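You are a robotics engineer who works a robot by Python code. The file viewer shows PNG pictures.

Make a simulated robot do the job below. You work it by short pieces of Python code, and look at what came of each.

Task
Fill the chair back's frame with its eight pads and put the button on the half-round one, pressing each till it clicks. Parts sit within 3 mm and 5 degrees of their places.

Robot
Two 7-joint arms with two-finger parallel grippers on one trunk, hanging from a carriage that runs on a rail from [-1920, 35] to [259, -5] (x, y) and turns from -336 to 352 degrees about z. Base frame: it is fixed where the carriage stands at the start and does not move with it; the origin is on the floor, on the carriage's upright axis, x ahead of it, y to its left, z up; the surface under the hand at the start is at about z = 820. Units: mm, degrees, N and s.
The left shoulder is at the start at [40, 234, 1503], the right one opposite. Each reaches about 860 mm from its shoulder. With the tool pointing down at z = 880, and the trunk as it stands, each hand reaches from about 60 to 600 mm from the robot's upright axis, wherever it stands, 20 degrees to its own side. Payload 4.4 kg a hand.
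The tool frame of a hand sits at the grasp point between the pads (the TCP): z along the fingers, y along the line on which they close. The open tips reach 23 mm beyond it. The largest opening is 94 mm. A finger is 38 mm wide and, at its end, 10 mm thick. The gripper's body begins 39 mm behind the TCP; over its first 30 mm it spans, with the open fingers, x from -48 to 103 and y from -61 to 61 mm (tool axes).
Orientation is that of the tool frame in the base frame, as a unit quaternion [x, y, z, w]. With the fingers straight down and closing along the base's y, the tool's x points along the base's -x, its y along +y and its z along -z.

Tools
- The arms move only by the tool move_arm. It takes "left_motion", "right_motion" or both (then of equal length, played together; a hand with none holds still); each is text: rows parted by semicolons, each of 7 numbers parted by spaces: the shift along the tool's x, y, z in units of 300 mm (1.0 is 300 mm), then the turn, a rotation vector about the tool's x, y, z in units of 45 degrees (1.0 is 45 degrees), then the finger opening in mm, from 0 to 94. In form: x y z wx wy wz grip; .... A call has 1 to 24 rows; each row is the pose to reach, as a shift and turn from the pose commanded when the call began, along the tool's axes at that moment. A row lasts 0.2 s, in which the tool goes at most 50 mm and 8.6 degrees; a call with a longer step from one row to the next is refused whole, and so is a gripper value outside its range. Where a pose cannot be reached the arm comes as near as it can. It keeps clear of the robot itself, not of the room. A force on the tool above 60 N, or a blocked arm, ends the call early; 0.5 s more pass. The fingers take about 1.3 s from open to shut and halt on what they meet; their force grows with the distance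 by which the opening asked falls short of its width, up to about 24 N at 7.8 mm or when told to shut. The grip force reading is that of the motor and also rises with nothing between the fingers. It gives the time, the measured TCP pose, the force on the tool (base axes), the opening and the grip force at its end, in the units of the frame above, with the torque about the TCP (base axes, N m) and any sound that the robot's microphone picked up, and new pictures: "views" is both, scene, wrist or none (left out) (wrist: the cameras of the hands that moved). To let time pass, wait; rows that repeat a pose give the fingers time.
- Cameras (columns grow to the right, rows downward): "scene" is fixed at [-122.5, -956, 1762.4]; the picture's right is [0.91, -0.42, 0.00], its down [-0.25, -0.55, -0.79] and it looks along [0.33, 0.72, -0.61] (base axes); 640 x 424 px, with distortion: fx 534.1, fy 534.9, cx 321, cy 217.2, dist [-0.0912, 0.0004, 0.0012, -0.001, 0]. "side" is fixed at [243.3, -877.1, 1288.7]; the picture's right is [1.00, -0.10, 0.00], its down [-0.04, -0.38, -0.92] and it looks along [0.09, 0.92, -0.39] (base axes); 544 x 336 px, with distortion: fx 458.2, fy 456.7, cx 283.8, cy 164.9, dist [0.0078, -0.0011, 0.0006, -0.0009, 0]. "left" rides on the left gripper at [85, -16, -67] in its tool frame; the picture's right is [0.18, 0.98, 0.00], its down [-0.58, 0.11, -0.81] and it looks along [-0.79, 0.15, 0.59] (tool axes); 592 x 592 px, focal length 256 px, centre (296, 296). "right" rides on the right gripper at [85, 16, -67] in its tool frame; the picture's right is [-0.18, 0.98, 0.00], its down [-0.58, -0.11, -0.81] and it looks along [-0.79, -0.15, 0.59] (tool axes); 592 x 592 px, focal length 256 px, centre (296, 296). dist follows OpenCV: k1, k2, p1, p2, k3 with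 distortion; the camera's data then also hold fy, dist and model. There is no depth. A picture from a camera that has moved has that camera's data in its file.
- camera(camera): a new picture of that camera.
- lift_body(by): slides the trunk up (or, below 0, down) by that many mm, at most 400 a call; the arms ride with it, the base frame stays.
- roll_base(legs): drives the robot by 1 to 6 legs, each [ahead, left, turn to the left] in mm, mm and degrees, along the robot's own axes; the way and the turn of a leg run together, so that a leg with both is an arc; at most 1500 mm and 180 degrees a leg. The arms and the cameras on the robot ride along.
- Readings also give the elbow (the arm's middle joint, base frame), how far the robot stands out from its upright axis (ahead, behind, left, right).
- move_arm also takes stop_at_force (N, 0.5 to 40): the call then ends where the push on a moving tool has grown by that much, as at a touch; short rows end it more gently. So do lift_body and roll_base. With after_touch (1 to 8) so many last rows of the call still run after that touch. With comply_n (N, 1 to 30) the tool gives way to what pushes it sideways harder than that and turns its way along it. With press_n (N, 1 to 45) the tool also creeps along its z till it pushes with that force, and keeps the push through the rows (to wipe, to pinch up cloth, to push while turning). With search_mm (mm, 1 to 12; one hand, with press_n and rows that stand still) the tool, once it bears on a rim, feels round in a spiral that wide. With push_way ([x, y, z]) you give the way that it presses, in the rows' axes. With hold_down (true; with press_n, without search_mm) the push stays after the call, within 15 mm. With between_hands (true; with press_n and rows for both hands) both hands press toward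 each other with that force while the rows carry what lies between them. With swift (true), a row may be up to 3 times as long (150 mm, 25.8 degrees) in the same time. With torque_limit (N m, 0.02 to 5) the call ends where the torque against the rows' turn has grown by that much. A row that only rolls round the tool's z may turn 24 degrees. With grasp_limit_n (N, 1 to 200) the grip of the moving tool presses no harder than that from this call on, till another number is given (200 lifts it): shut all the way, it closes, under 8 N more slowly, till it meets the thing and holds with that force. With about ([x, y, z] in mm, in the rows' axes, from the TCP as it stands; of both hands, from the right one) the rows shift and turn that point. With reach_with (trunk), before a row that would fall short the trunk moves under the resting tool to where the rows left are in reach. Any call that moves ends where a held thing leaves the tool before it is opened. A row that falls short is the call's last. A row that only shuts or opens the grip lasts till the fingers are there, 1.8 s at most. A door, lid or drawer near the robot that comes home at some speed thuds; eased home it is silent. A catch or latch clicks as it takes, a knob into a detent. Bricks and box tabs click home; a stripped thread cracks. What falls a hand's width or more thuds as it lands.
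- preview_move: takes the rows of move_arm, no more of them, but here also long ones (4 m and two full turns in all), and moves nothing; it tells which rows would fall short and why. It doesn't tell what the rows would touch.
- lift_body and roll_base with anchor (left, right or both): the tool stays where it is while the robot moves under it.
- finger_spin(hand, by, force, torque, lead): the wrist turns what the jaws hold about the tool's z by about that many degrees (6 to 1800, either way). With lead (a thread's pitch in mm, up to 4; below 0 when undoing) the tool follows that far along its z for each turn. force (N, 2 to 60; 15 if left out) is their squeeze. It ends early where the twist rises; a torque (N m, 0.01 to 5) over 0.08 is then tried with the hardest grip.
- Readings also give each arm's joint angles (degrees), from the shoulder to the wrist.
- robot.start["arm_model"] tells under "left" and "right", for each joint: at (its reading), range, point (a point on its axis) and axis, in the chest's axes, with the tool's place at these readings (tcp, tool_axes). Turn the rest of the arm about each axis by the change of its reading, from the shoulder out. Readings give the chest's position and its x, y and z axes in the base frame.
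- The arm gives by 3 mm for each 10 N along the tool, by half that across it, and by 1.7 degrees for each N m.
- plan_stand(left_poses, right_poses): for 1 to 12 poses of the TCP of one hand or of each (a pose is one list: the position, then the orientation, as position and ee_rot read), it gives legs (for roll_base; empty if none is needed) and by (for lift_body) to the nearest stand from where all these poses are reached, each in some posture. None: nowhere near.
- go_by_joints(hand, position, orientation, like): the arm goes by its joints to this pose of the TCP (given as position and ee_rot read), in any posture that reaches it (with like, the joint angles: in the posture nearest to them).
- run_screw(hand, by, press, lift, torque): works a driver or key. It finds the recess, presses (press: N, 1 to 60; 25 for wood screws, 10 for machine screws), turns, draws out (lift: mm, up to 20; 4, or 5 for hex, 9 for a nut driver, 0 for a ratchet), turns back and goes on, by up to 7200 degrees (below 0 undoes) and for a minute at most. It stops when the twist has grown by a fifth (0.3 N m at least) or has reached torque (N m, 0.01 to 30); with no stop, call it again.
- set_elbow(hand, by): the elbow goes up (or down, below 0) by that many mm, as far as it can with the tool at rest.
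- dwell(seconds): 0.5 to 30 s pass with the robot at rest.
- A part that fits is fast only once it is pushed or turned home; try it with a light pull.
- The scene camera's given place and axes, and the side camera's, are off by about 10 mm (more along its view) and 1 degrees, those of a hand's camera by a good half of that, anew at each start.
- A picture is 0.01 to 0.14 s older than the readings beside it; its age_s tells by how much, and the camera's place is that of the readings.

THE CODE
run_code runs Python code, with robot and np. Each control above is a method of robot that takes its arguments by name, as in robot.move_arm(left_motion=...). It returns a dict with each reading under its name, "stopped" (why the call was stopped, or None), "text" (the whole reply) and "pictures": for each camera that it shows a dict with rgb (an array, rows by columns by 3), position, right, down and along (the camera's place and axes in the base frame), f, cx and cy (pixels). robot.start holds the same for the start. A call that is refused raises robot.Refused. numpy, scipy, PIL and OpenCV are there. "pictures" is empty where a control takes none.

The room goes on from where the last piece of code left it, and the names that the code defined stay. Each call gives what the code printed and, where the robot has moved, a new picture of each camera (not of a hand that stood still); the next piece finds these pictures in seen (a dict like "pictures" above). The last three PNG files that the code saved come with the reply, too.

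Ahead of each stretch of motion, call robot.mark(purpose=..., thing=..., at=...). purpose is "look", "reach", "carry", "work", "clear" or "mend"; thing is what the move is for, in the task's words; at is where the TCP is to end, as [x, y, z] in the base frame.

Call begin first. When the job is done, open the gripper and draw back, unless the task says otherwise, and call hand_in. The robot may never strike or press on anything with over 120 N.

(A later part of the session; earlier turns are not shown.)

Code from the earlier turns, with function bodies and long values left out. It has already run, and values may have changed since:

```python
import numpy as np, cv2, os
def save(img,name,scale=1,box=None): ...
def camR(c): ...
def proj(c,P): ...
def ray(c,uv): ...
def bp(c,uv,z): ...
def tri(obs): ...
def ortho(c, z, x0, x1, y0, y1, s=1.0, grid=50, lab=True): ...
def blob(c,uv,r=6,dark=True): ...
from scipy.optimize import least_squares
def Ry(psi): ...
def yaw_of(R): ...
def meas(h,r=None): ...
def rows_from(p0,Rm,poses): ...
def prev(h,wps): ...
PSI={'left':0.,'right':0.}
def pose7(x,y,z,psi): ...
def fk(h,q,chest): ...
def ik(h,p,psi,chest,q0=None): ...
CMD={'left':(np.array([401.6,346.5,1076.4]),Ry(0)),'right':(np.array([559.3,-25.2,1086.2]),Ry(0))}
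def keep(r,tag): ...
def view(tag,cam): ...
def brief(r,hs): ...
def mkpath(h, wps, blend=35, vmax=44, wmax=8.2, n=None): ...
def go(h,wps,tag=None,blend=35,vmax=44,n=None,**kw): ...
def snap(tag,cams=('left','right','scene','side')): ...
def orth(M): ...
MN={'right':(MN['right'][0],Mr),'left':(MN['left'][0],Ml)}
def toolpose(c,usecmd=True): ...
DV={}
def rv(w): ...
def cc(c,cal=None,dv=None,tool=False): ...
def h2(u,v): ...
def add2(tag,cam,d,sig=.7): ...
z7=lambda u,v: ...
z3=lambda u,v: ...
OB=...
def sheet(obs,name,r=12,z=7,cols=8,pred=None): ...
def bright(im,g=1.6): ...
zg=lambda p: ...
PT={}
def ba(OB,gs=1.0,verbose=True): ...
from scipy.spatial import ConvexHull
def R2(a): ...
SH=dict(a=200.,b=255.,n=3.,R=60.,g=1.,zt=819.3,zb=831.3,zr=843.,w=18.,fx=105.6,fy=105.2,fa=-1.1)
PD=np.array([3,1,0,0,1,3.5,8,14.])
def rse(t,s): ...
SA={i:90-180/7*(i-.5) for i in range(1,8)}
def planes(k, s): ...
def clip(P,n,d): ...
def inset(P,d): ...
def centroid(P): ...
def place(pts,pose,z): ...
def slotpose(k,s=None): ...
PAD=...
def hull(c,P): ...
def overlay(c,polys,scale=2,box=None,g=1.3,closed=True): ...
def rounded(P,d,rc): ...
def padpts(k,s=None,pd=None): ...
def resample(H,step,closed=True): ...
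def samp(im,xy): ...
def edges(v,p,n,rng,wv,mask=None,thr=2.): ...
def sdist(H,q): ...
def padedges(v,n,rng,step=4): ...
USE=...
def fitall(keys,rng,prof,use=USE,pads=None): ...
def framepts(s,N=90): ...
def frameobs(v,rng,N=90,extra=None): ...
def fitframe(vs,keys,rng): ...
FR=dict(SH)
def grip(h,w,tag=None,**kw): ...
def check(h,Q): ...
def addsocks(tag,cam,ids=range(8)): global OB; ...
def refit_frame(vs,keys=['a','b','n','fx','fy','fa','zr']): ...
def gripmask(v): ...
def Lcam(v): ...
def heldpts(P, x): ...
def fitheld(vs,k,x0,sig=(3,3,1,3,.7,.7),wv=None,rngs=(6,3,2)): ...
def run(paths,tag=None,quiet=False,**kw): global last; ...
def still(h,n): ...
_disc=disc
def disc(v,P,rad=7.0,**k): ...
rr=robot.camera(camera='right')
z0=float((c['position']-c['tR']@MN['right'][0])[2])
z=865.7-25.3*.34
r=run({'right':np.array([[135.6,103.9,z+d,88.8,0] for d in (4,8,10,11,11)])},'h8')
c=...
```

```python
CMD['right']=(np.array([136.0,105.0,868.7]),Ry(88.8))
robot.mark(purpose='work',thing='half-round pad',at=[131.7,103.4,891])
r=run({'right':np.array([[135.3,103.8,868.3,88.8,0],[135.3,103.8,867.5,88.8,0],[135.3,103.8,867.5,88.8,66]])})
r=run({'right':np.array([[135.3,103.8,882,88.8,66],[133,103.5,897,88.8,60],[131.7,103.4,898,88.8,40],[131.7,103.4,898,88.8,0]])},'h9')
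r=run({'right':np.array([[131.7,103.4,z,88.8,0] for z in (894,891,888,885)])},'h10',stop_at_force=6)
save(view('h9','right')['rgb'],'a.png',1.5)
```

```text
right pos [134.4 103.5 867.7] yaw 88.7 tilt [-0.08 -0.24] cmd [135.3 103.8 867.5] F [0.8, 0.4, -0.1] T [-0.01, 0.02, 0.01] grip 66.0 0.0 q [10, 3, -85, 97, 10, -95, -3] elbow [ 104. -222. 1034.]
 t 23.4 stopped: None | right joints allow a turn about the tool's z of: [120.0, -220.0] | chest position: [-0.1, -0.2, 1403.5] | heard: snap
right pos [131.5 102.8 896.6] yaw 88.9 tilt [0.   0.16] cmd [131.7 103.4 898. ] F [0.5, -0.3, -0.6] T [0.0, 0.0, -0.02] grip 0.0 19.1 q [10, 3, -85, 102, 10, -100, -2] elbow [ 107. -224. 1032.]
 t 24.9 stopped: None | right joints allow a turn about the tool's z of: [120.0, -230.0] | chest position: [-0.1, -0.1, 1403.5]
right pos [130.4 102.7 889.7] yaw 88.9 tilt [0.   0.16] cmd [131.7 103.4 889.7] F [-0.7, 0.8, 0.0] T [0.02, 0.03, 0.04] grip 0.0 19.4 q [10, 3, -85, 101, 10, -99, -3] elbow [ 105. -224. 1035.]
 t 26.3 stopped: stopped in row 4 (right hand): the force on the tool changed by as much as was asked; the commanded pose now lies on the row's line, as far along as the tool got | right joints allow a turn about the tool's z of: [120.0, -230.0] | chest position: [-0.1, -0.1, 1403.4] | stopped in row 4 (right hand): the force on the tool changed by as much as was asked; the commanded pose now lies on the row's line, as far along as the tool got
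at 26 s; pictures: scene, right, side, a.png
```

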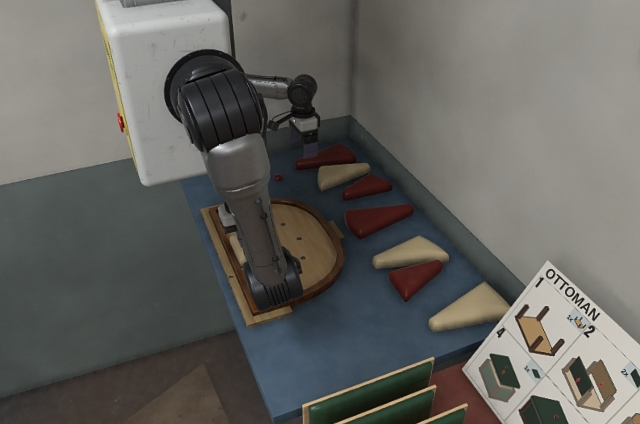

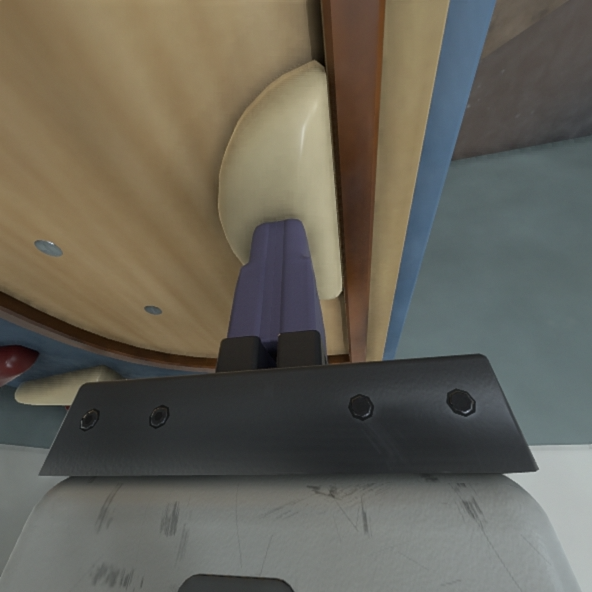

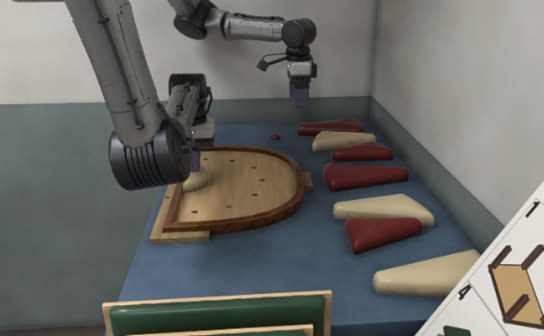

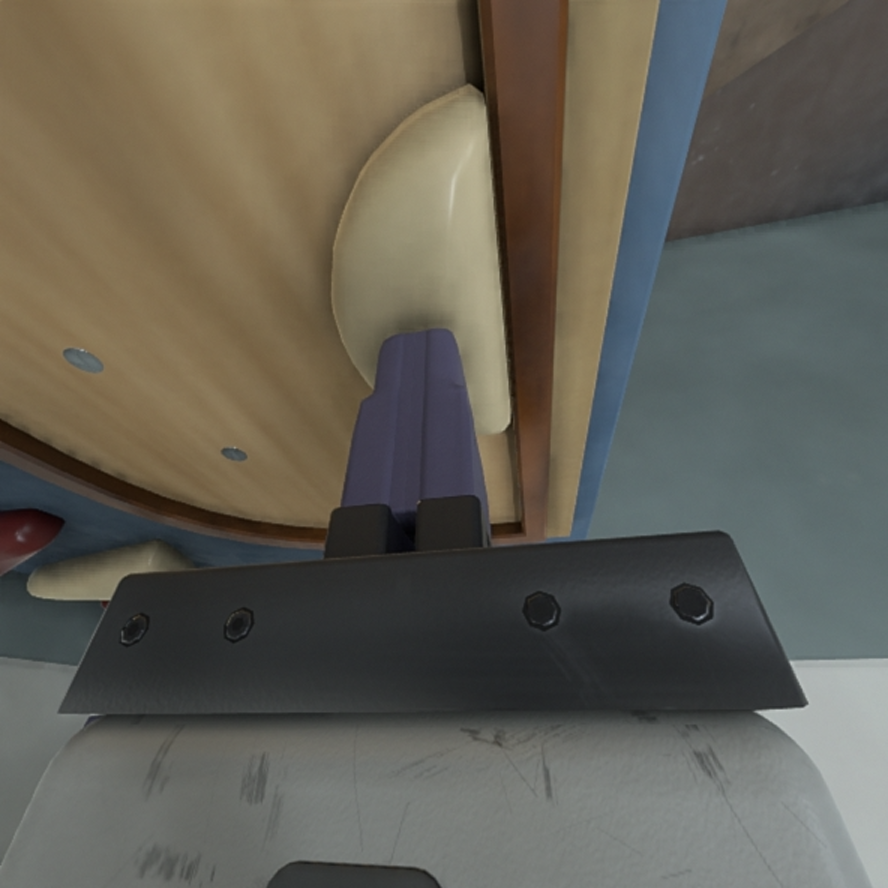

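```python
for t in ('h9','h10'): addsocks(t,'right')
ba(OB,gs=1.5,verbose=False)
for k in DV: 
    if k[0][0]=='h': print(k,DV[k].round(2),cc(view(*k))['P'].round(1))
print({n:PT[n].round(1).tolist() for n in PT if n[0]=='s'})
def fitseat(vs,k,p0,z=None,wv=None,rngs=(4,2),masks=None):
    P=padpts(k); x=np.array(p0,float); z=SH['zb'] if z is None else z
    for rng in rngs:
        E=[(cc(v),edges(v,*resample(hull(cc(v),place(P,x,z)),3),rng,wv,gripmask(v))[0]) for v in vs]
        s=least_squares(lambda x:np.concatenate([sdist(hull(c,place(P,x,z)),q) for c,q in E]),x,loss='cauchy',f_scale=.7); x=s.x
    print('seat',k,x.round(2),'n',len(s.fun),'med',np.median(s.fun).round(2),'rms',s.fun.std().round(2)); return x
for t in ('h4','h5b','h9','h10'): xs=fitseat([view(t,'right')],0,[107,103.6,-1.2])
ims=[]
for t in ('h5b','h9'):
    c=cc(view(t,'right')); ims.append(overlay(c,[hull(c,place(padpts(0),xs,SH['zb']))],3.5,(190,30,390,340)))
save(np.hstack(ims),'a.png')
```

```text
h9 right 3 [155.8 302.5] [-0.73 -0.49 -0.16] 1.0 True
h9 right 4 [ 55.3 240.1] [ 0.32  0.18 -0.02] 1.0 True
h10 right 3 [152.9 309.9] [-0.54 -0.32 -0.18] 1.0 True
h10 right 4 [ 48.3 248.1] [ 0.5  -0.02  0.01] 0.97 True
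('h1', 'right') [ 0.23 -0.61 -0.26 -0.06 -0.02  0.01] [ 276.7 -307.5  856.7]
('h2', 'right') [-0.33 -0.07  0.03  0.01  0.02  0.03] [166.9  -2.9 925. ]
('h3', 'right') [-0.02  0.26  0.06  0.04  0.02  0.01] [135.5 104.6 885.4]
('h4', 'right') [ 0.37 -0.05 -0.24 -0.03 -0.01 -0.04] [135.5 104.9 868.8]
('h5b', 'right') [ 0.25  0.24 -0.29 -0.05 -0.03  0.01] [135.6 105.2 868.5]
('h10', 'right') [ 0.09 -0.05 -0.01 -0.02 -0.01 -0.  ] [131.5 103.6 890.1]
('h6b', 'right') [-0.15 -0.05  0.39  0.03 -0.01  0.01] [136.  106.  866.8]
('h8b', 'right') [-0.22 -0.12  0.2   0.01 -0.    0.02] [135.6 105.9 868.5]
('h9', 'right') [-0.08 -0.09  0.03  0.01  0.   -0.01] [131.5 103.1 897.7]
{'s0': [131.9, 103.3, 833.0], 's1': [143.5, 246.4, 833.0], 's2': [213.7, 228.2, 833.0], 's3': [267.5, 176.7, 833.0], 's4': [284.5, 99.9, 833.0], 's5': [264.4, 24.2, 833.0], 's6': [208.7, -25.0, 833.0], 's7': [138.5, -40.2, 833.0], 'sb1': [173.1, -138.4, 833.2], 'sp1': [321.8, -245.8, 820.7], 'sp2': [339.9, -199.8, 820.7]}
seat 0 [106.16 103.94   0.33] n 139 med -0.22 rms 0.78
seat 0 [106.27 104.06   0.5 ] n 138 med -0.17 rms 0.8
seat 0 [107.68 103.39  -1.25] n 129 med -0.1 rms 0.61
seat 0 [107.34 103.37  -1.31] n 134 med -0.07 rms 0.64
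at 26 s; pictures: a.png
```

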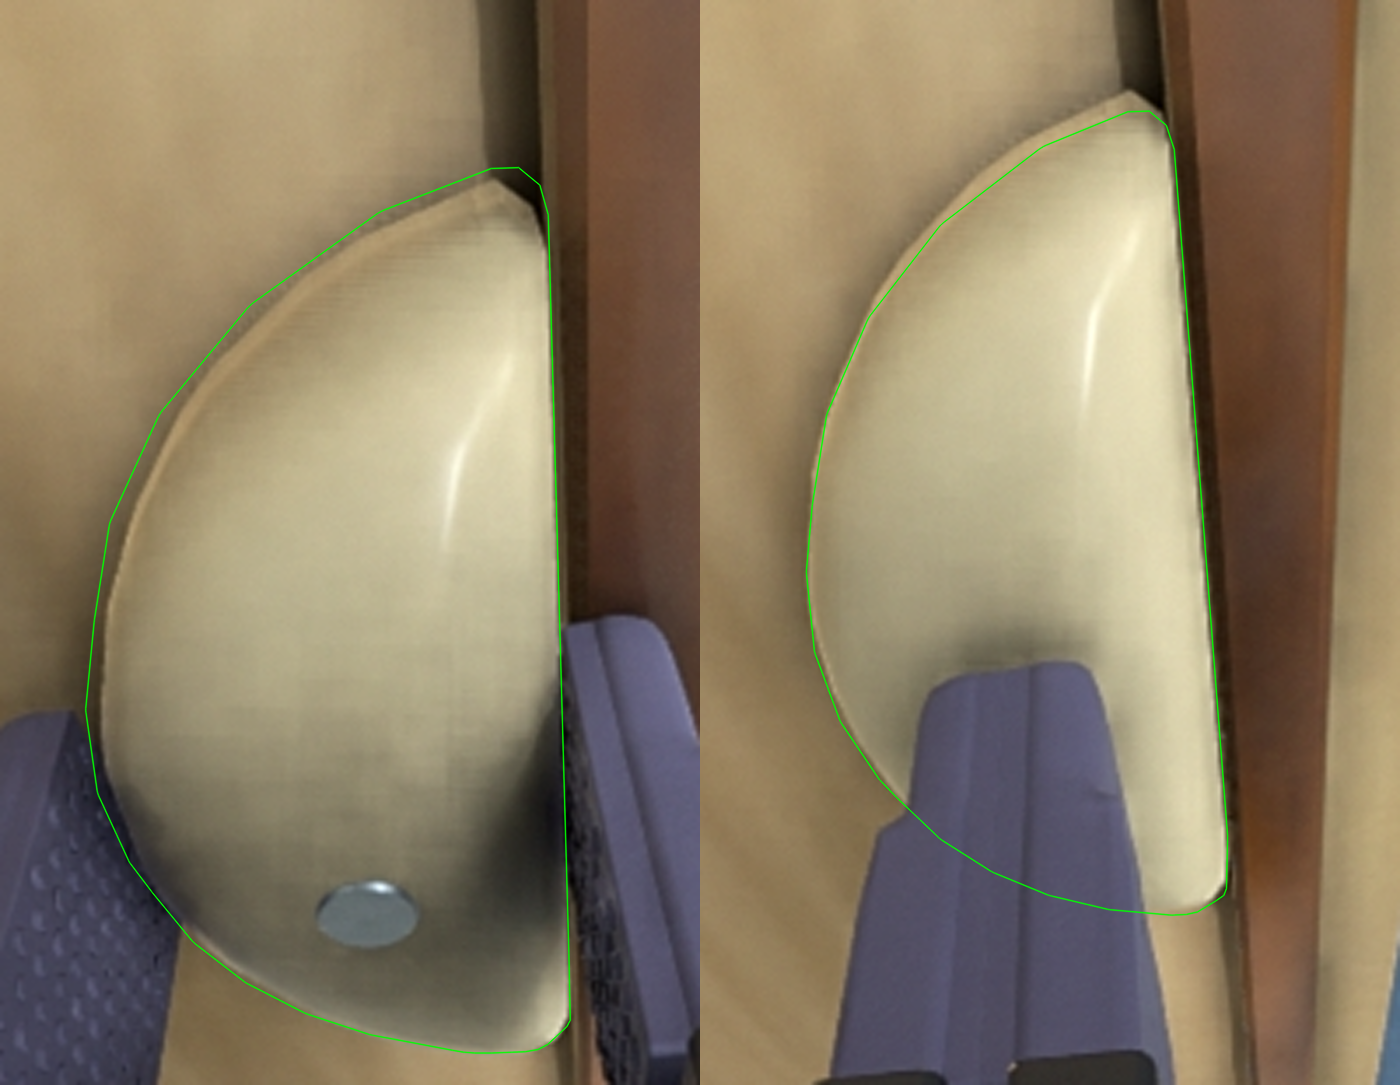

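```python
r=run({'right':np.array([[131.7,103.4,z,88.8,0] for z in (886,882,880.5,880.5)])})
SEAT={0:np.array([107.5,103.2,-1.25])}
USE={k:v.replace('H','') for k,v in USE.items() if v.replace('H','')}; PAD.pop('H')
rep=fitall(['g','a','b','n','R'],3,True)
print({k:round(float(v),2) for k,v in SH.items()},PD.round(1))
for n in PAD: print(n,PAD[n][0],PAD[n][1].round(1))
def outline(k,pose): return rounded(planes(k,SH),SH['g']+PD[2:4].min(),3)@R2(pose[2]).T+pose[:2]
def pdist(A,B):
    A=A[ConvexHull(A).vertices];B=B[ConvexHull(B).vertices]
    return min(sdist(A,resample(B,.5)[0]).min(),1e9)
def fingers(p,psi,w): return [np.array([[x,sg*y] for x,y in((-19,w/2),(19,w/2),(19,w/2+10.5),(-19,w/2+10.5))])@R2(psi).T+p[:2] for sg in(1,-1)]
def graspplan(n,rt,psi):
    k,po=PAD[n]; ax=R2(po[2])[:,0]; d=R2(psi)[:,0]; l=R2(psi)[:,1]; sg=np.sign(d@ax)
    c=po[:2]+ax*(rt+19); ts=[]
    for a in(-90/7,90/7):
        e=R2(po[2]+a)[:,0]; ts.append(np.linalg.solve(np.c_[l,-e],po[:2]-c)[0])
    return c+l*np.mean(ts)-sg*19*d,abs(ts[0]-ts[1])
def clear(n,p,psi,w): return [{o:round(float(pdist(outline(*PAD[o]),f)),1) for o in PAD if pdist(outline(*PAD[o]),f)<15} for f in fingers(p,psi,w)]
for rt in (135,145,155):
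    for dl in (0,-4,-7):
        psi=PAD['F'][1][2]-180+dl; p,w=graspplan('F',rt,psi); print(rt,dl,p.round(1),round(w,1),clear('F',p,psi,w+6))
```

```text
right pos [130.4 102.7 889.6] yaw 88.9 tilt [0. 0.] cmd [131.7 103.4 880.5] F [-1.7, -5.0, 25.6] T [-0.2, 0.03, 0.01] grip 0.0 19.1 q [10, 3, -85, 101, 10, -98, -3] elbow [ 106. -222. 1032.]
 t 27.2 stopped: None | right joints allow a turn about the tool's z of: [120.0, -220.0] | chest position: [0.0, -0.5, 1403.8]
{'a': 196.91, 'b': 250.76, 'n': 2.95, 'R': 56.34, 'g': 0.34, 'zt': 820.7, 'zb': 832.7, 'zr': 844.8, 'w': 18.0, 'fx': 105.51, 'fy': 103.66, 'fa': -1.34, 'rc': 3.72} [ 2.6  1.1 -1.1  0.   1.2  5.3 12.1 16.4]
A 3 [358.3 445.8   2.6]
B 6 [680.2 341.6 178.1]
C 1 [426.5 222.4  10.2]
D 5 [689.5  92.3 179. ]
E 2 [367.1 -64.7  -3. ]
F 7 [ 630.  -133.9  188.5]
G 4 [ 383.5 -303.7    1. ]
135 0 [ 496.5 -153.8] 70.3 [{'E': -2.3, 'F': 2.3}, {'F': 2.3}]
135 -4 [ 496.7 -155.7] 70.5 [{'E': -0.8, 'F': 2.3}, {'F': 2.2}]
135 -7 [ 496.7 -157.1] 70.9 [{'E': 0.5, 'F': 2.3}, {'F': 2.2}]
145 0 [ 486.6 -155.3] 74.9 [{'E': -0.3, 'F': 2.3}, {'F': 2.3}]
145 -4 [ 486.8 -157.2] 75.1 [{'E': 1.3, 'F': 2.3}, {'F': 2.2}]
145 -7 [ 486.8 -158.7] 75.5 [{'E': 2.5, 'F': 2.3}, {'F': 2.2}]
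155 0 [ 476.7 -156.8] 79.4 [{'E': 1.7, 'F': 2.3}, {'F': 2.3}]
155 -4 [ 476.9 -158.7] 79.6 [{'E': 3.3, 'F': 2.3}, {'F': 2.2}]
155 -7 [ 476.9 -160.2] 80.1 [{'E': 4.5, 'F': 2.3}, {'F': 2.2}]
at 27 s; pictures: scene, side
```

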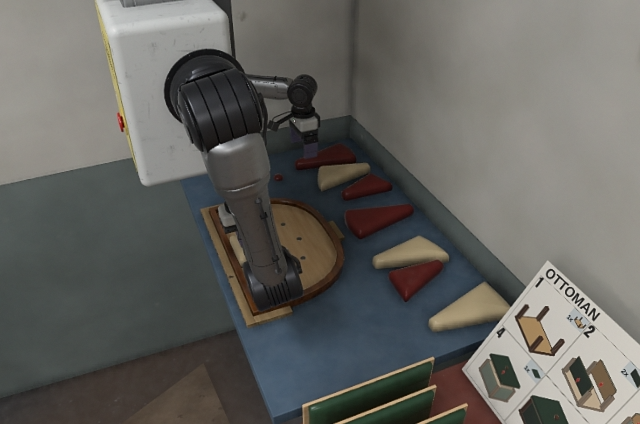

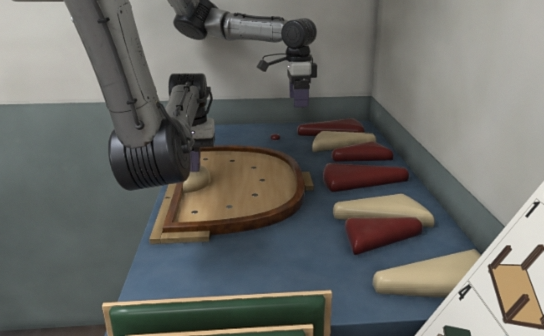

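```python
psi=PAD['F'][1][2]-184; p,w=graspplan('F',152,psi); print(p,w,psi)
robot.mark(purpose='reach',thing='short red pad (right end)',at=[*p,857.5])
Q=mkpath('right',[(135,100,925,88,15),(p[0]-25,p[1]+15,930,psi+3,84),(*p,900,psi,84)],blend=40)
if check('right',Q):
    r=run({'right':Q},'f1')
    old={n:PAD[n][1].copy() for n in 'EF'}
    for rng in (5,3): rep=fitall([],rng,False,use={('f1','right'):'EF'},pads=['E','F'])
    for n in 'EF': print(n,old[n].round(1),PAD[n][1].round(1),rep[(('f1','right'),n)].std())
    c=cc(view('f1','right')); save(overlay(c,[hull(c,place(padpts(PAD[n][0]),old[n],SH['zt'])) for n in 'EF'],2.2,(0,0,592,400)),'a.png')
```

```text
[ 479.84941313 -158.28059321] 78.26981887799974 4.504647722026078
preview: every row is in reach
right pos [ 480.9 -161.2  899.9] yaw 4.4 tilt [-0.01  0.23] cmd [ 479.8 -158.3  900. ] F [0.9, 0.6, 0.9] T [-0.02, 0.03, 0.01] grip 84.1 0.2 q [20, 14, -31, 84, 22, -94, 24] elbow [ 186. -310. 1064.]
 t 30.3 stopped: None | right joints allow a turn about the tool's z of: [130.0, -230.0] | chest position: [-0.2, -0.1, 1403.5]
E [367.1 -64.7  -3. ] [367.5 -65.7  -2.6] 1.2666309597729266
F [ 630.  -133.9  188.5] [ 631.  -133.4  188.5] 0.7686357432213614
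at 30 s; pictures: scene, right, side, a.png
```

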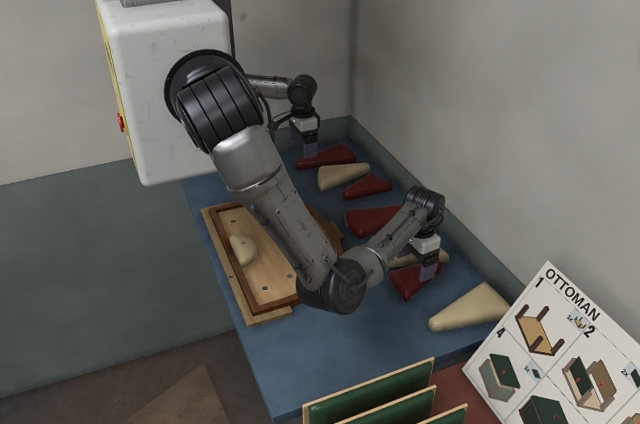

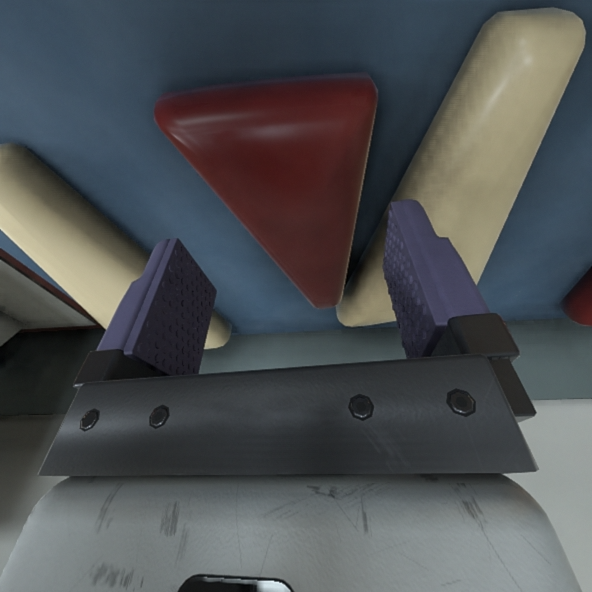

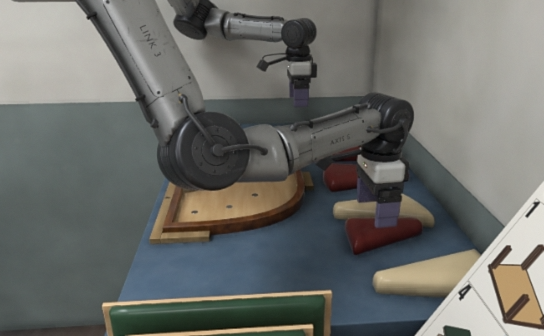

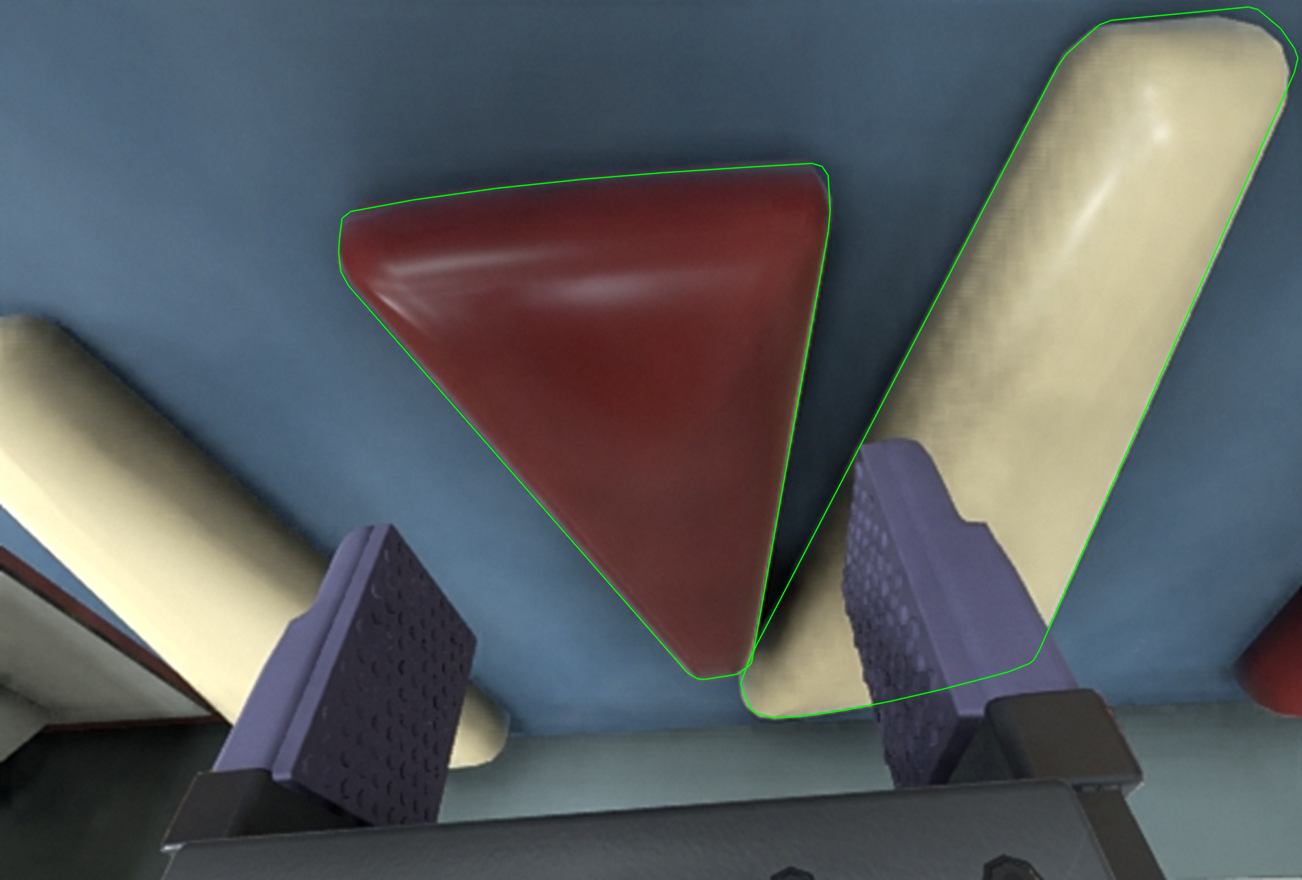

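```python
print(cc(view('f1','right'))['P'])
psi=PAD['F'][1][2]-184; p,w=graspplan('F',153,psi); print(p,w,clear('F',p,psi,84))
r=go('right',[(*p,857.0,psi,84)],'f2',vmax=12,stop_at_force=6)
if not r['stopped']:
    r=grip('right',0,'f3')
    print(cc(view('f3','right'))['P'])
```

```text
[ 480.69103074 -160.87790721  899.98677047]
[ 479.87529892 -158.09502938] 78.7275371170523 [{'E': 2.7, 'F': 1.9}, {'F': 1.9}]
right pos [ 480.8 -159.1  856.5] yaw 4.5 tilt [0.11 0.12] cmd [ 479.9 -158.1  857. ] F [0.1, 0.2, -1.5] T [0.01, -0.01, 0.0] grip 84.1 0.1 q [19, 12, -32, 77, 20, -87, 23] elbow [ 186. -298. 1064.]
 t 32.4 stopped: None | right joints allow a turn about the tool's z of: [130.0, -220.0] | chest position: [-0.1, -0.1, 1403.5]
right pos [ 480.7 -159.   856.5] yaw 4.5 tilt [0.11 0.12] cmd [ 479.9 -158.1  857. ] F [-0.5, 0.4, 0.4] T [-0.03, 0.0, 0.0] grip 77.3 24.1 q [19, 12, -32, 77, 20, -87, 23] elbow [ 186. -298. 1064.]
 t 33.8 stopped: None | right joints allow a turn about the tool's z of: [130.0, -220.0] | chest position: [-0.1, -0.1, 1403.5]
[ 480.18930155 -158.18340129  856.6332965 ]
at 34 s; pictures: scene, right, side
```

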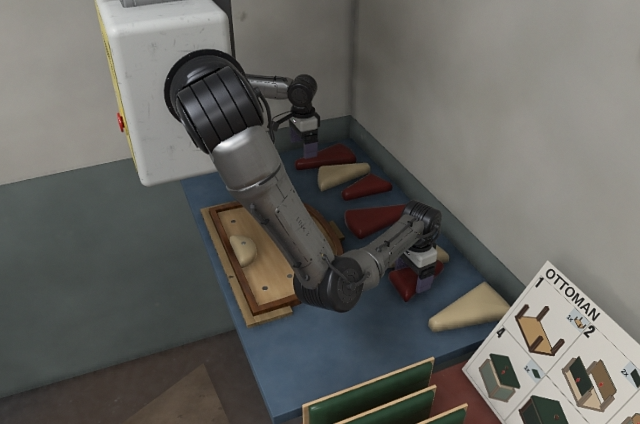

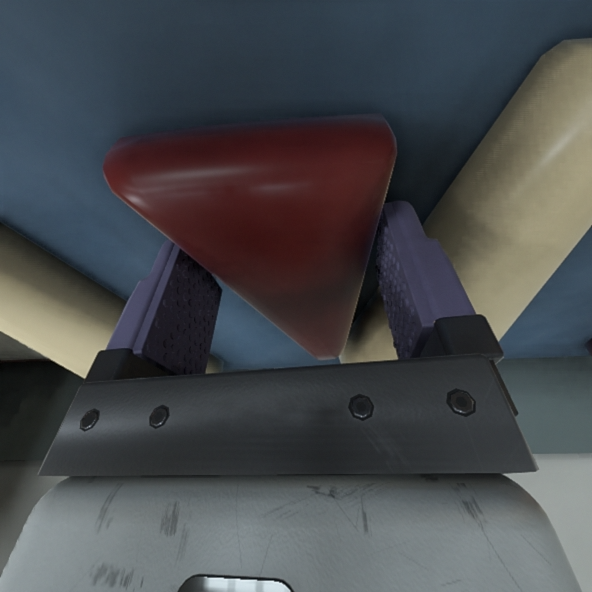

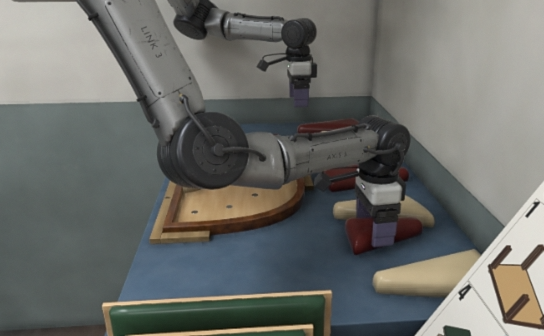

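```python
FO=np.array([106.8,103.2]); FA=-1.2; DL=3.2
def slot(k): return np.r_[FO+DL*R2(FA+SA[k])[:,0],FA+SA[k]]
def held0(n,v):
    c=cc(v); ps=yaw_of(c['R']); k,po=PAD[n]
    return np.r_[R2(-ps)@(po[:2]-c['P'][:2]),SH['zt']-c['P'][2],po[2]-ps,0,0]
def tcp_for(k,x,near,pose=None):
    so=slot(k) if pose is None else pose; ps=so[2]-x[3]; ps+=360*round((near-ps)/360)
    return so[:2]-R2(ps)@x[:2],ps
x0=held0('F',view('f3','right')); print(x0.round(2))
xF=fitheld([view('f3','right')],7,x0,wv=[1,-.5,-.5]); fitheld([view('f2','right')],7,x0,wv=[1,-.5,-.5])
p,psi=tcp_for(7,xF,100); print(p,psi)
q=CMD['right'][0]
Q=mkpath('right',[(q[0],q[1],922,PSI['right'],0),(p[0]+5,p[1],918,psi,0),(*p,888,psi,0)],blend=[30,18])
if check('right',Q):
    robot.mark(purpose='carry',thing='short red pad (right end)',at=[*p,869])
    r=run({'right':Q},'f4'); PADF=PAD.pop('F')
```

```text
[152.28  12.7  -35.93 183.98   0.     0.  ]
held [151.47  12.77 -37.81 184.05   0.19   0.08] n 154 rms 0.77
held [151.43  12.66 -37.95 183.88   0.12   0.08] n 166 rms 0.77
[140.14840032 -48.38289284] 97.60611900962743
preview: every row is in reach
right pos [140.1 -49.5 888.9] yaw 97.5 tilt [ 0.17 -0.15] cmd [140.1 -48.4 888. ] F [0.0, 0.3, -1.0] T [0.02, -0.01, -0.01] grip 77.3 24.5 q [6, 26, -79, 119, 10, -94, -17] elbow [  76. -371. 1053.]
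 t 37.1 stopped: None | right joints allow a turn about the tool's z of: [170.0, -220.0] | chest position: [-0.1, -0.2, 1403.7]
at 37 s; pictures: scene, right, side
```

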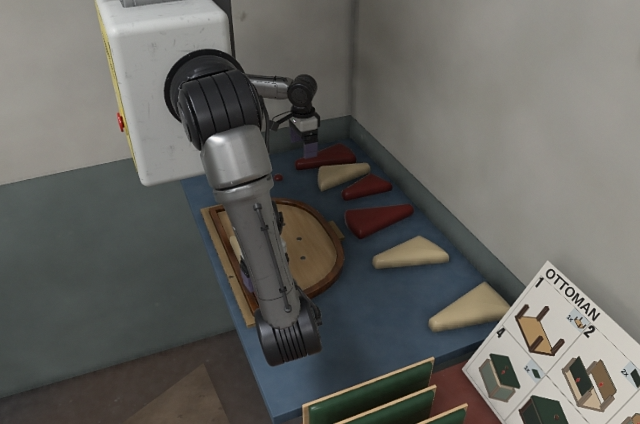

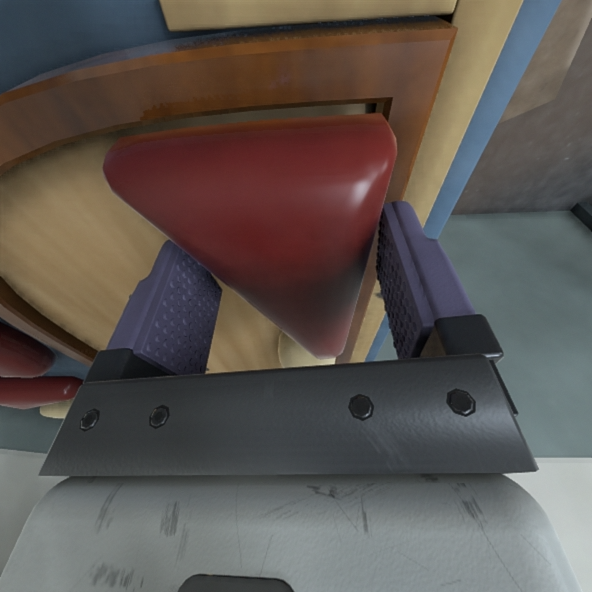

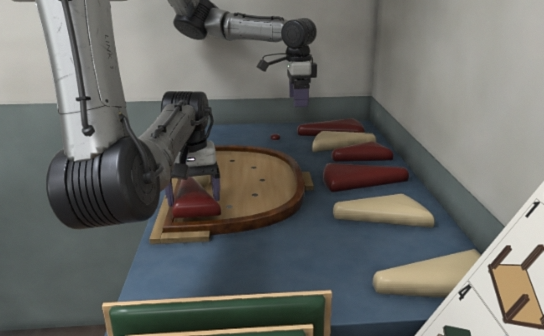

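```python
v=view('f4','right'); c=cc(v); print(c['P'])
xF2=fitheld([v],7,x0,wv=None)
def fpolys(c,s=None,zs=('zr','zb')):
    s=s or FR; P,n=framepts(s,200); out=[]
    cn=np.array([[0,-s['a']],[0,s['a']]])@R2(s['fa']).T+[s['fx'],s['fy']]
    P=np.vstack([cn[:1],P[:200],cn[1:],P[200:],cn[:1]])
    for z in zs:
        uv=proj(c,np.c_[P,np.full(len(P),SH[z])]); ok=(np.abs(uv-296)<600).all(1)
        for seg in np.split(np.arange(len(P)),np.where(np.diff(ok))[0]+1):
            if ok[seg[0]] and len(seg)>1: out.append(uv[seg])
    return out
H=hull(Lcam(v),heldpts(padpts(7),xF))
save(overlay(c,fpolys(c)+[np.vstack([H,H[:1]])],3,(0,0,480,380),1.5,False),'a.png')
save(bright(v['rgb'],1.6),'b.png',8,(310,10,470,150))
```

```text
[140.04972058 -49.08991858 888.2624641 ]
held [152.92  12.34 -38.65 183.93   0.5    0.24] n 168 rms 0.76
at 37 s; pictures: a.png, b.png
```

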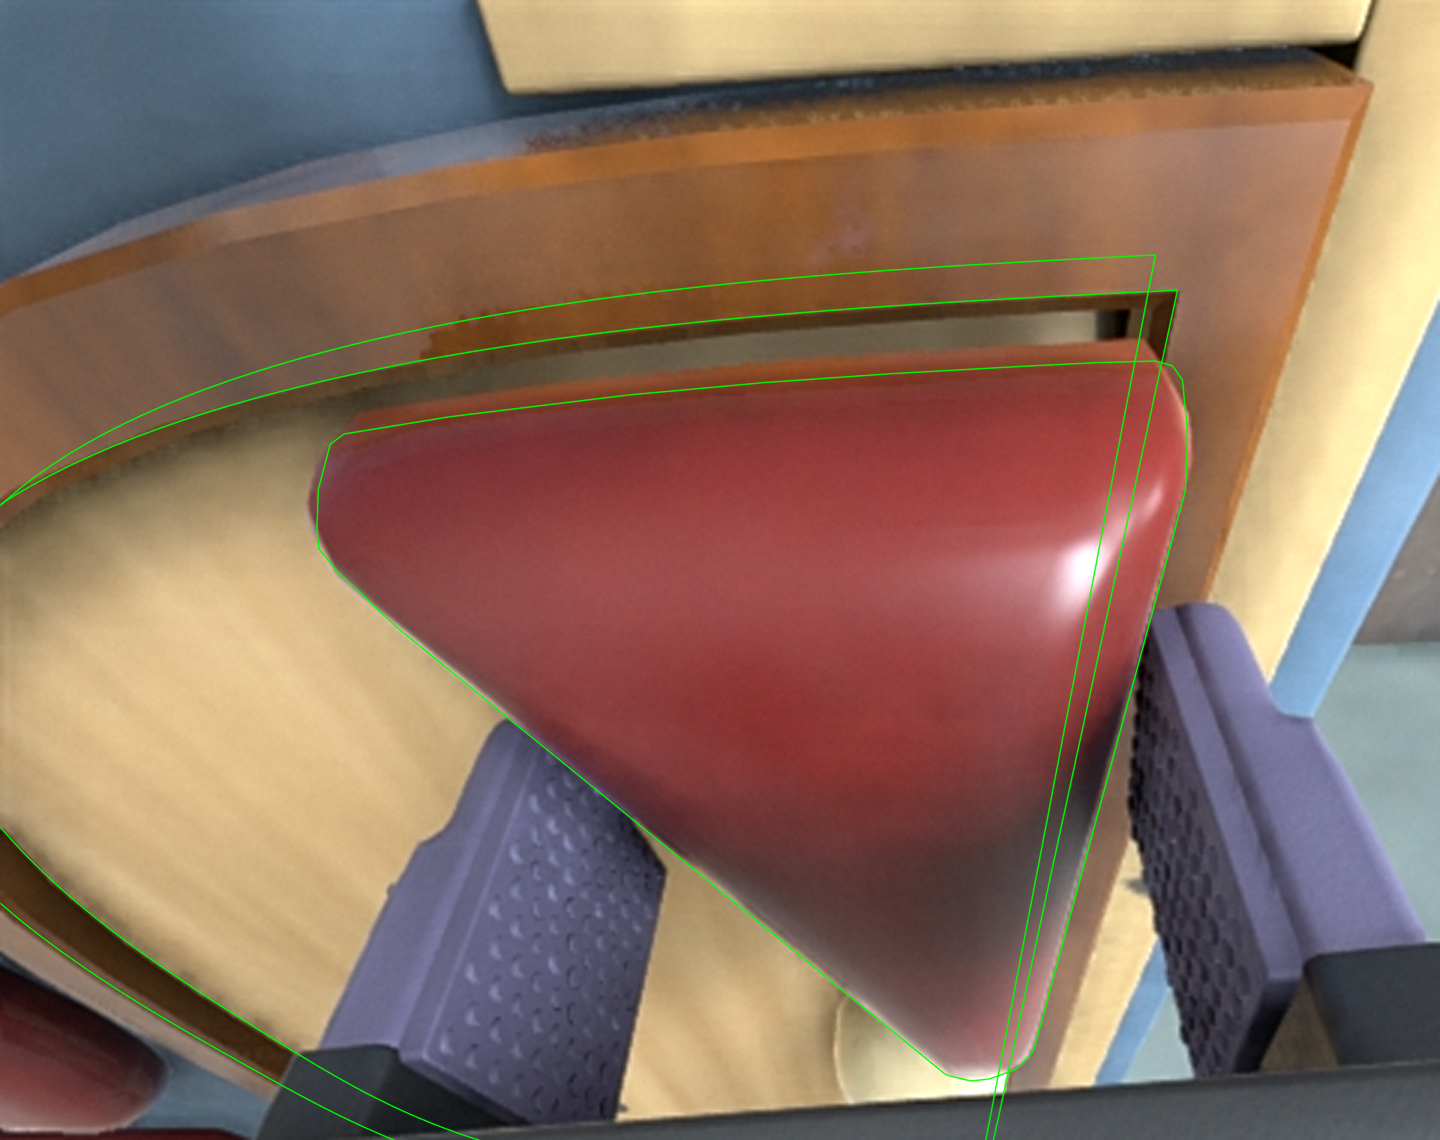

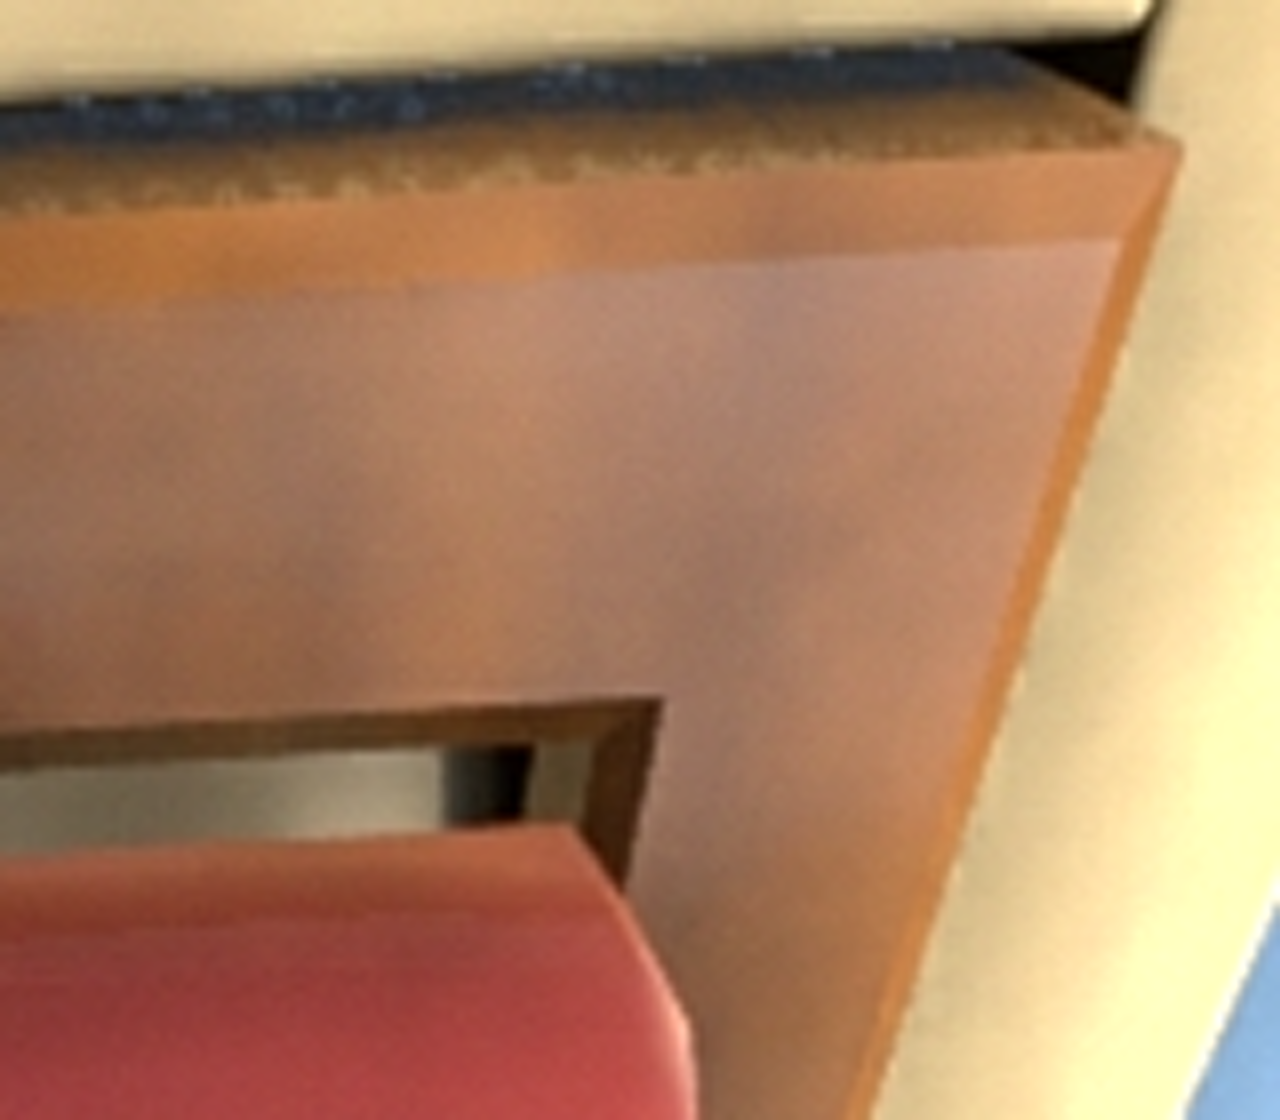

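```python
z8=lambda u,v:np.array([u/8+310-.44,v/8+10-.44])
c=cc(view('f4','right'))
print('wall bottom',bp(c,z8(531,748),832.7)); print('chamfer low',[bp(c,z8(594,742),z).round(1) for z in(842.7,842.2,841.7)]); print('top in',bp(c,z8(664,697),844.7))
print('top out',bp(c,z8(1122,238),844.7),'out chamfer low',[bp(c,z8(1185,145),z).round(1) for z in(842.7,841.7)],'out bottom',bp(c,z8(990,45),820.7))
print('pad bottom corner',bp(c,z8(570,824),888.4-36), bp(c,(358/3,411/3),888.4-36))
def gam(im,g=.55): return (255*(im/255.)**g).astype(np.uint8)
save(np.vstack([gam(view(t,'right')['rgb'])[95:215,85:415] for t in('f3','f4')]),'a.png',4.4)
save(gam(view('f1','right')['rgb']),'b.png',6,(345,0,592,130))
save(gam(view('f4','side')['rgb']),'c.png',8,(325,185,490,305))
```

```text
wall bottom [102.82731818 -93.84733118 832.7       ]
chamfer low [array([102.6, -97.1, 842.7]), array([102.4, -97. , 842.2]), array([102.3, -96.8, 841.7])]
top in [100.50168635 -99.17819997 844.7       ]
top out [  87.13997709 -112.13597379  844.7       ] out chamfer low [array([  85. , -114.1,  842.7]), array([  84.6, -113.9,  841.7])] out bottom [  85.15317273 -114.11270903  820.7       ]
pad bottom corner [105.52999357 -97.49179813 852.4       ] [194.64828694 -95.91953088 852.4       ]
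Traceback (most recent call last):
  File "code34", line 10, in <module>
    save(gam(view('f4','side')['rgb']),'c.png',8,(325,185,490,305))
             ~~~~^^^^^^^^^^^^^
  File "code7", line 13, in view
    def view(tag,cam): return [c for c in V if c['tag']==tag and c['cam']==cam][-1]
                              ~~~~~~~~~~~~~~~~~~~~~~~~~~~~~~~~~~~~~~~~~~~~~~~~~^^^^
IndexError: list index out of range
at 37 s; pictures: a.png, b.png
```

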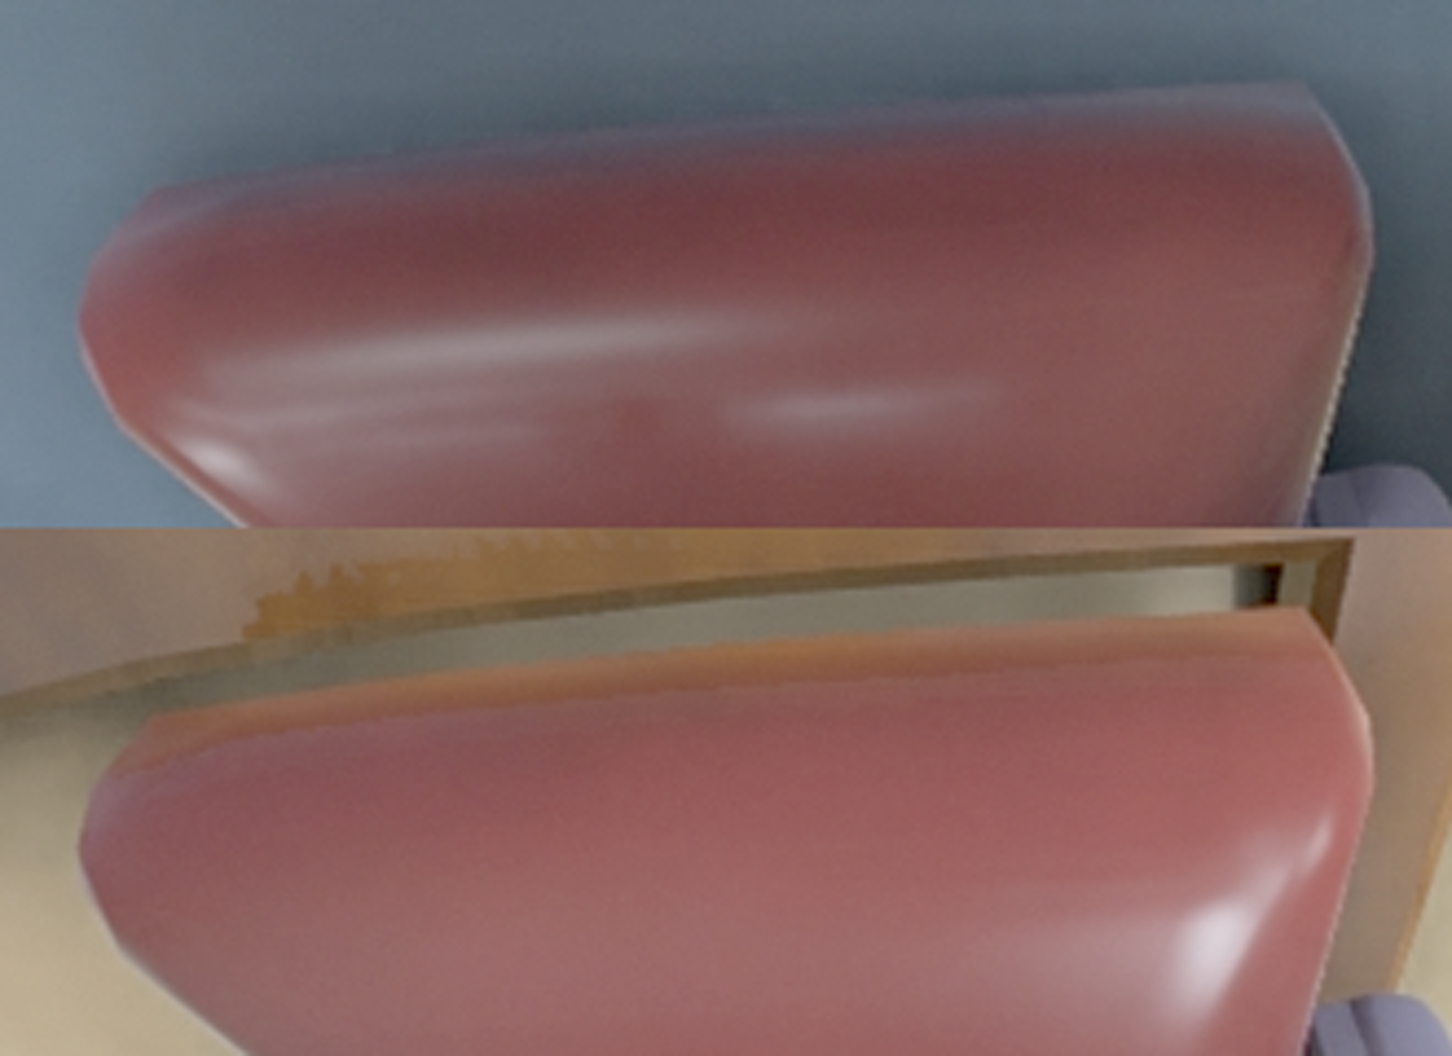

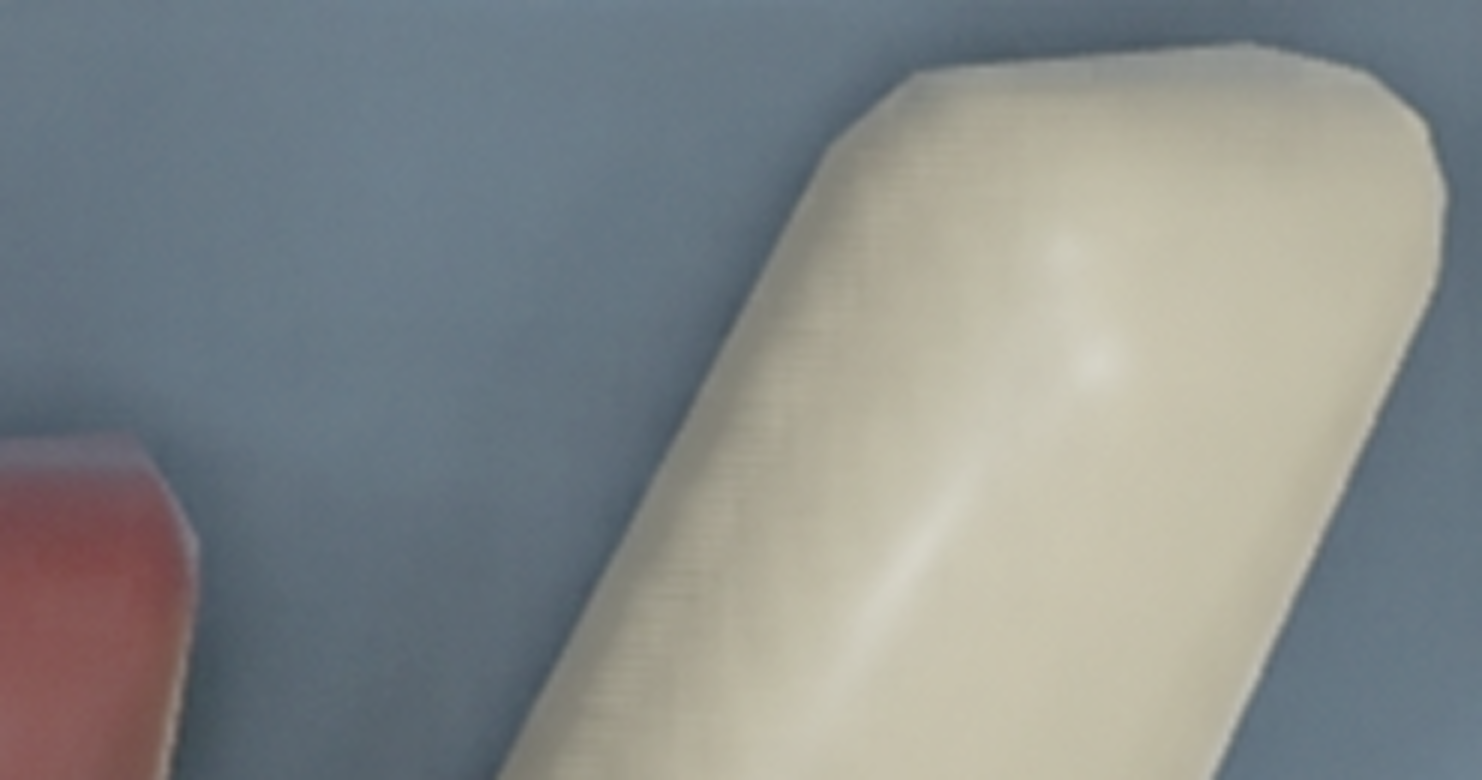

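```python
z44=lambda u,v:np.array([u/4.4+85-.386,(v-528)/4.4+95-.386])
Rc_=[(1301,607),(1332,648),(1368,714),(1374,786)]; Lc_=[(156,714),(128,740),(92,787),(78,849),(121,950)]
c=Lcam(view('f4','right')); Pm=planes(7,SH); dirs=(inset(Pm,1)-Pm)@R2(184).T; Pw=Pm@R2(184).T+[152.28,12.7]
for nm,cs,i in (('R',Rc_,0),('L',Lc_,6)):
    b0=bp(c,z44(*cs[0]),-35.8); print(nm,'ring0',b0.round(1),'model corner',Pw[i].round(1))
    for q in cs[1:]:
        s=least_squares(lambda x:proj(c,np.r_[b0[:2]+x[1]*dirs[i],b0[2]+x[0]])-z44(*q),[5,0]); print('   z,d',s.x.round(2))
c=cc(view('f1','right')); z6=lambda u,v:np.array([u/6+345-.417,v/6-.417])
Pm=planes(2,SH); dirs=(inset(Pm,1)-Pm)@R2(-3).T; Pw=Pm@R2(-3).T+[367.1,-64.7]
for nm,cs,i in (('+y',[(1252,43),(1367,72),(1427,123),(1448,193),(1438,282)],7),('-y',[(918,72),(828,147)],8)):
    b0=bp(c,z6(*cs[0]),820.7); print(nm,'ring0',b0.round(1),'model corner',Pw[i].round(1))
    for q in cs[1:]:
        s=least_squares(lambda x:proj(c,np.r_[b0[:2]+x[1]*dirs[i],b0[2]+x[0]])-z6(*q),[5,0]); print('   z,d',s.x.round(2))
save(gam(view('f4','right')['rgb']),'a.png',12,(90,120,170,215))
save(gam(view('f4','right')['rgb']),'b.png',12,(345,100,425,195))
save(gam(view('f3','right')['rgb']),'c.png',7,(440,20,592,190))
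```

```text
R ring0 [-43.4  40.5 -35.8] model corner [-42.3  43. ]
   z,d [ 8.43 -0.39]
   z,d [18.78 -0.46]
   z,d [25.97  0.55]
L ring0 [-53.6 -47.4 -35.8] model corner [-53.  -49.5]
   z,d [ 4.68 -0.13]
   z,d [11.79  0.03]
   z,d [18.91  1.07]
   z,d [27.16  4.25]
+y ring0 [424.  -54.8 820.7] model corner [422.6 -55.1]
   z,d [10.97 -0.  ]
   z,d [18.63  0.99]
   z,d [24.66  2.71]
   z,d [29.92  5.1 ]
-y ring0 [422.8 -74.5 820.7] model corner [421.3 -80.1]
   z,d [-16.73   5.72]
at 37 s; pictures: a.png, b.png, c.png
```

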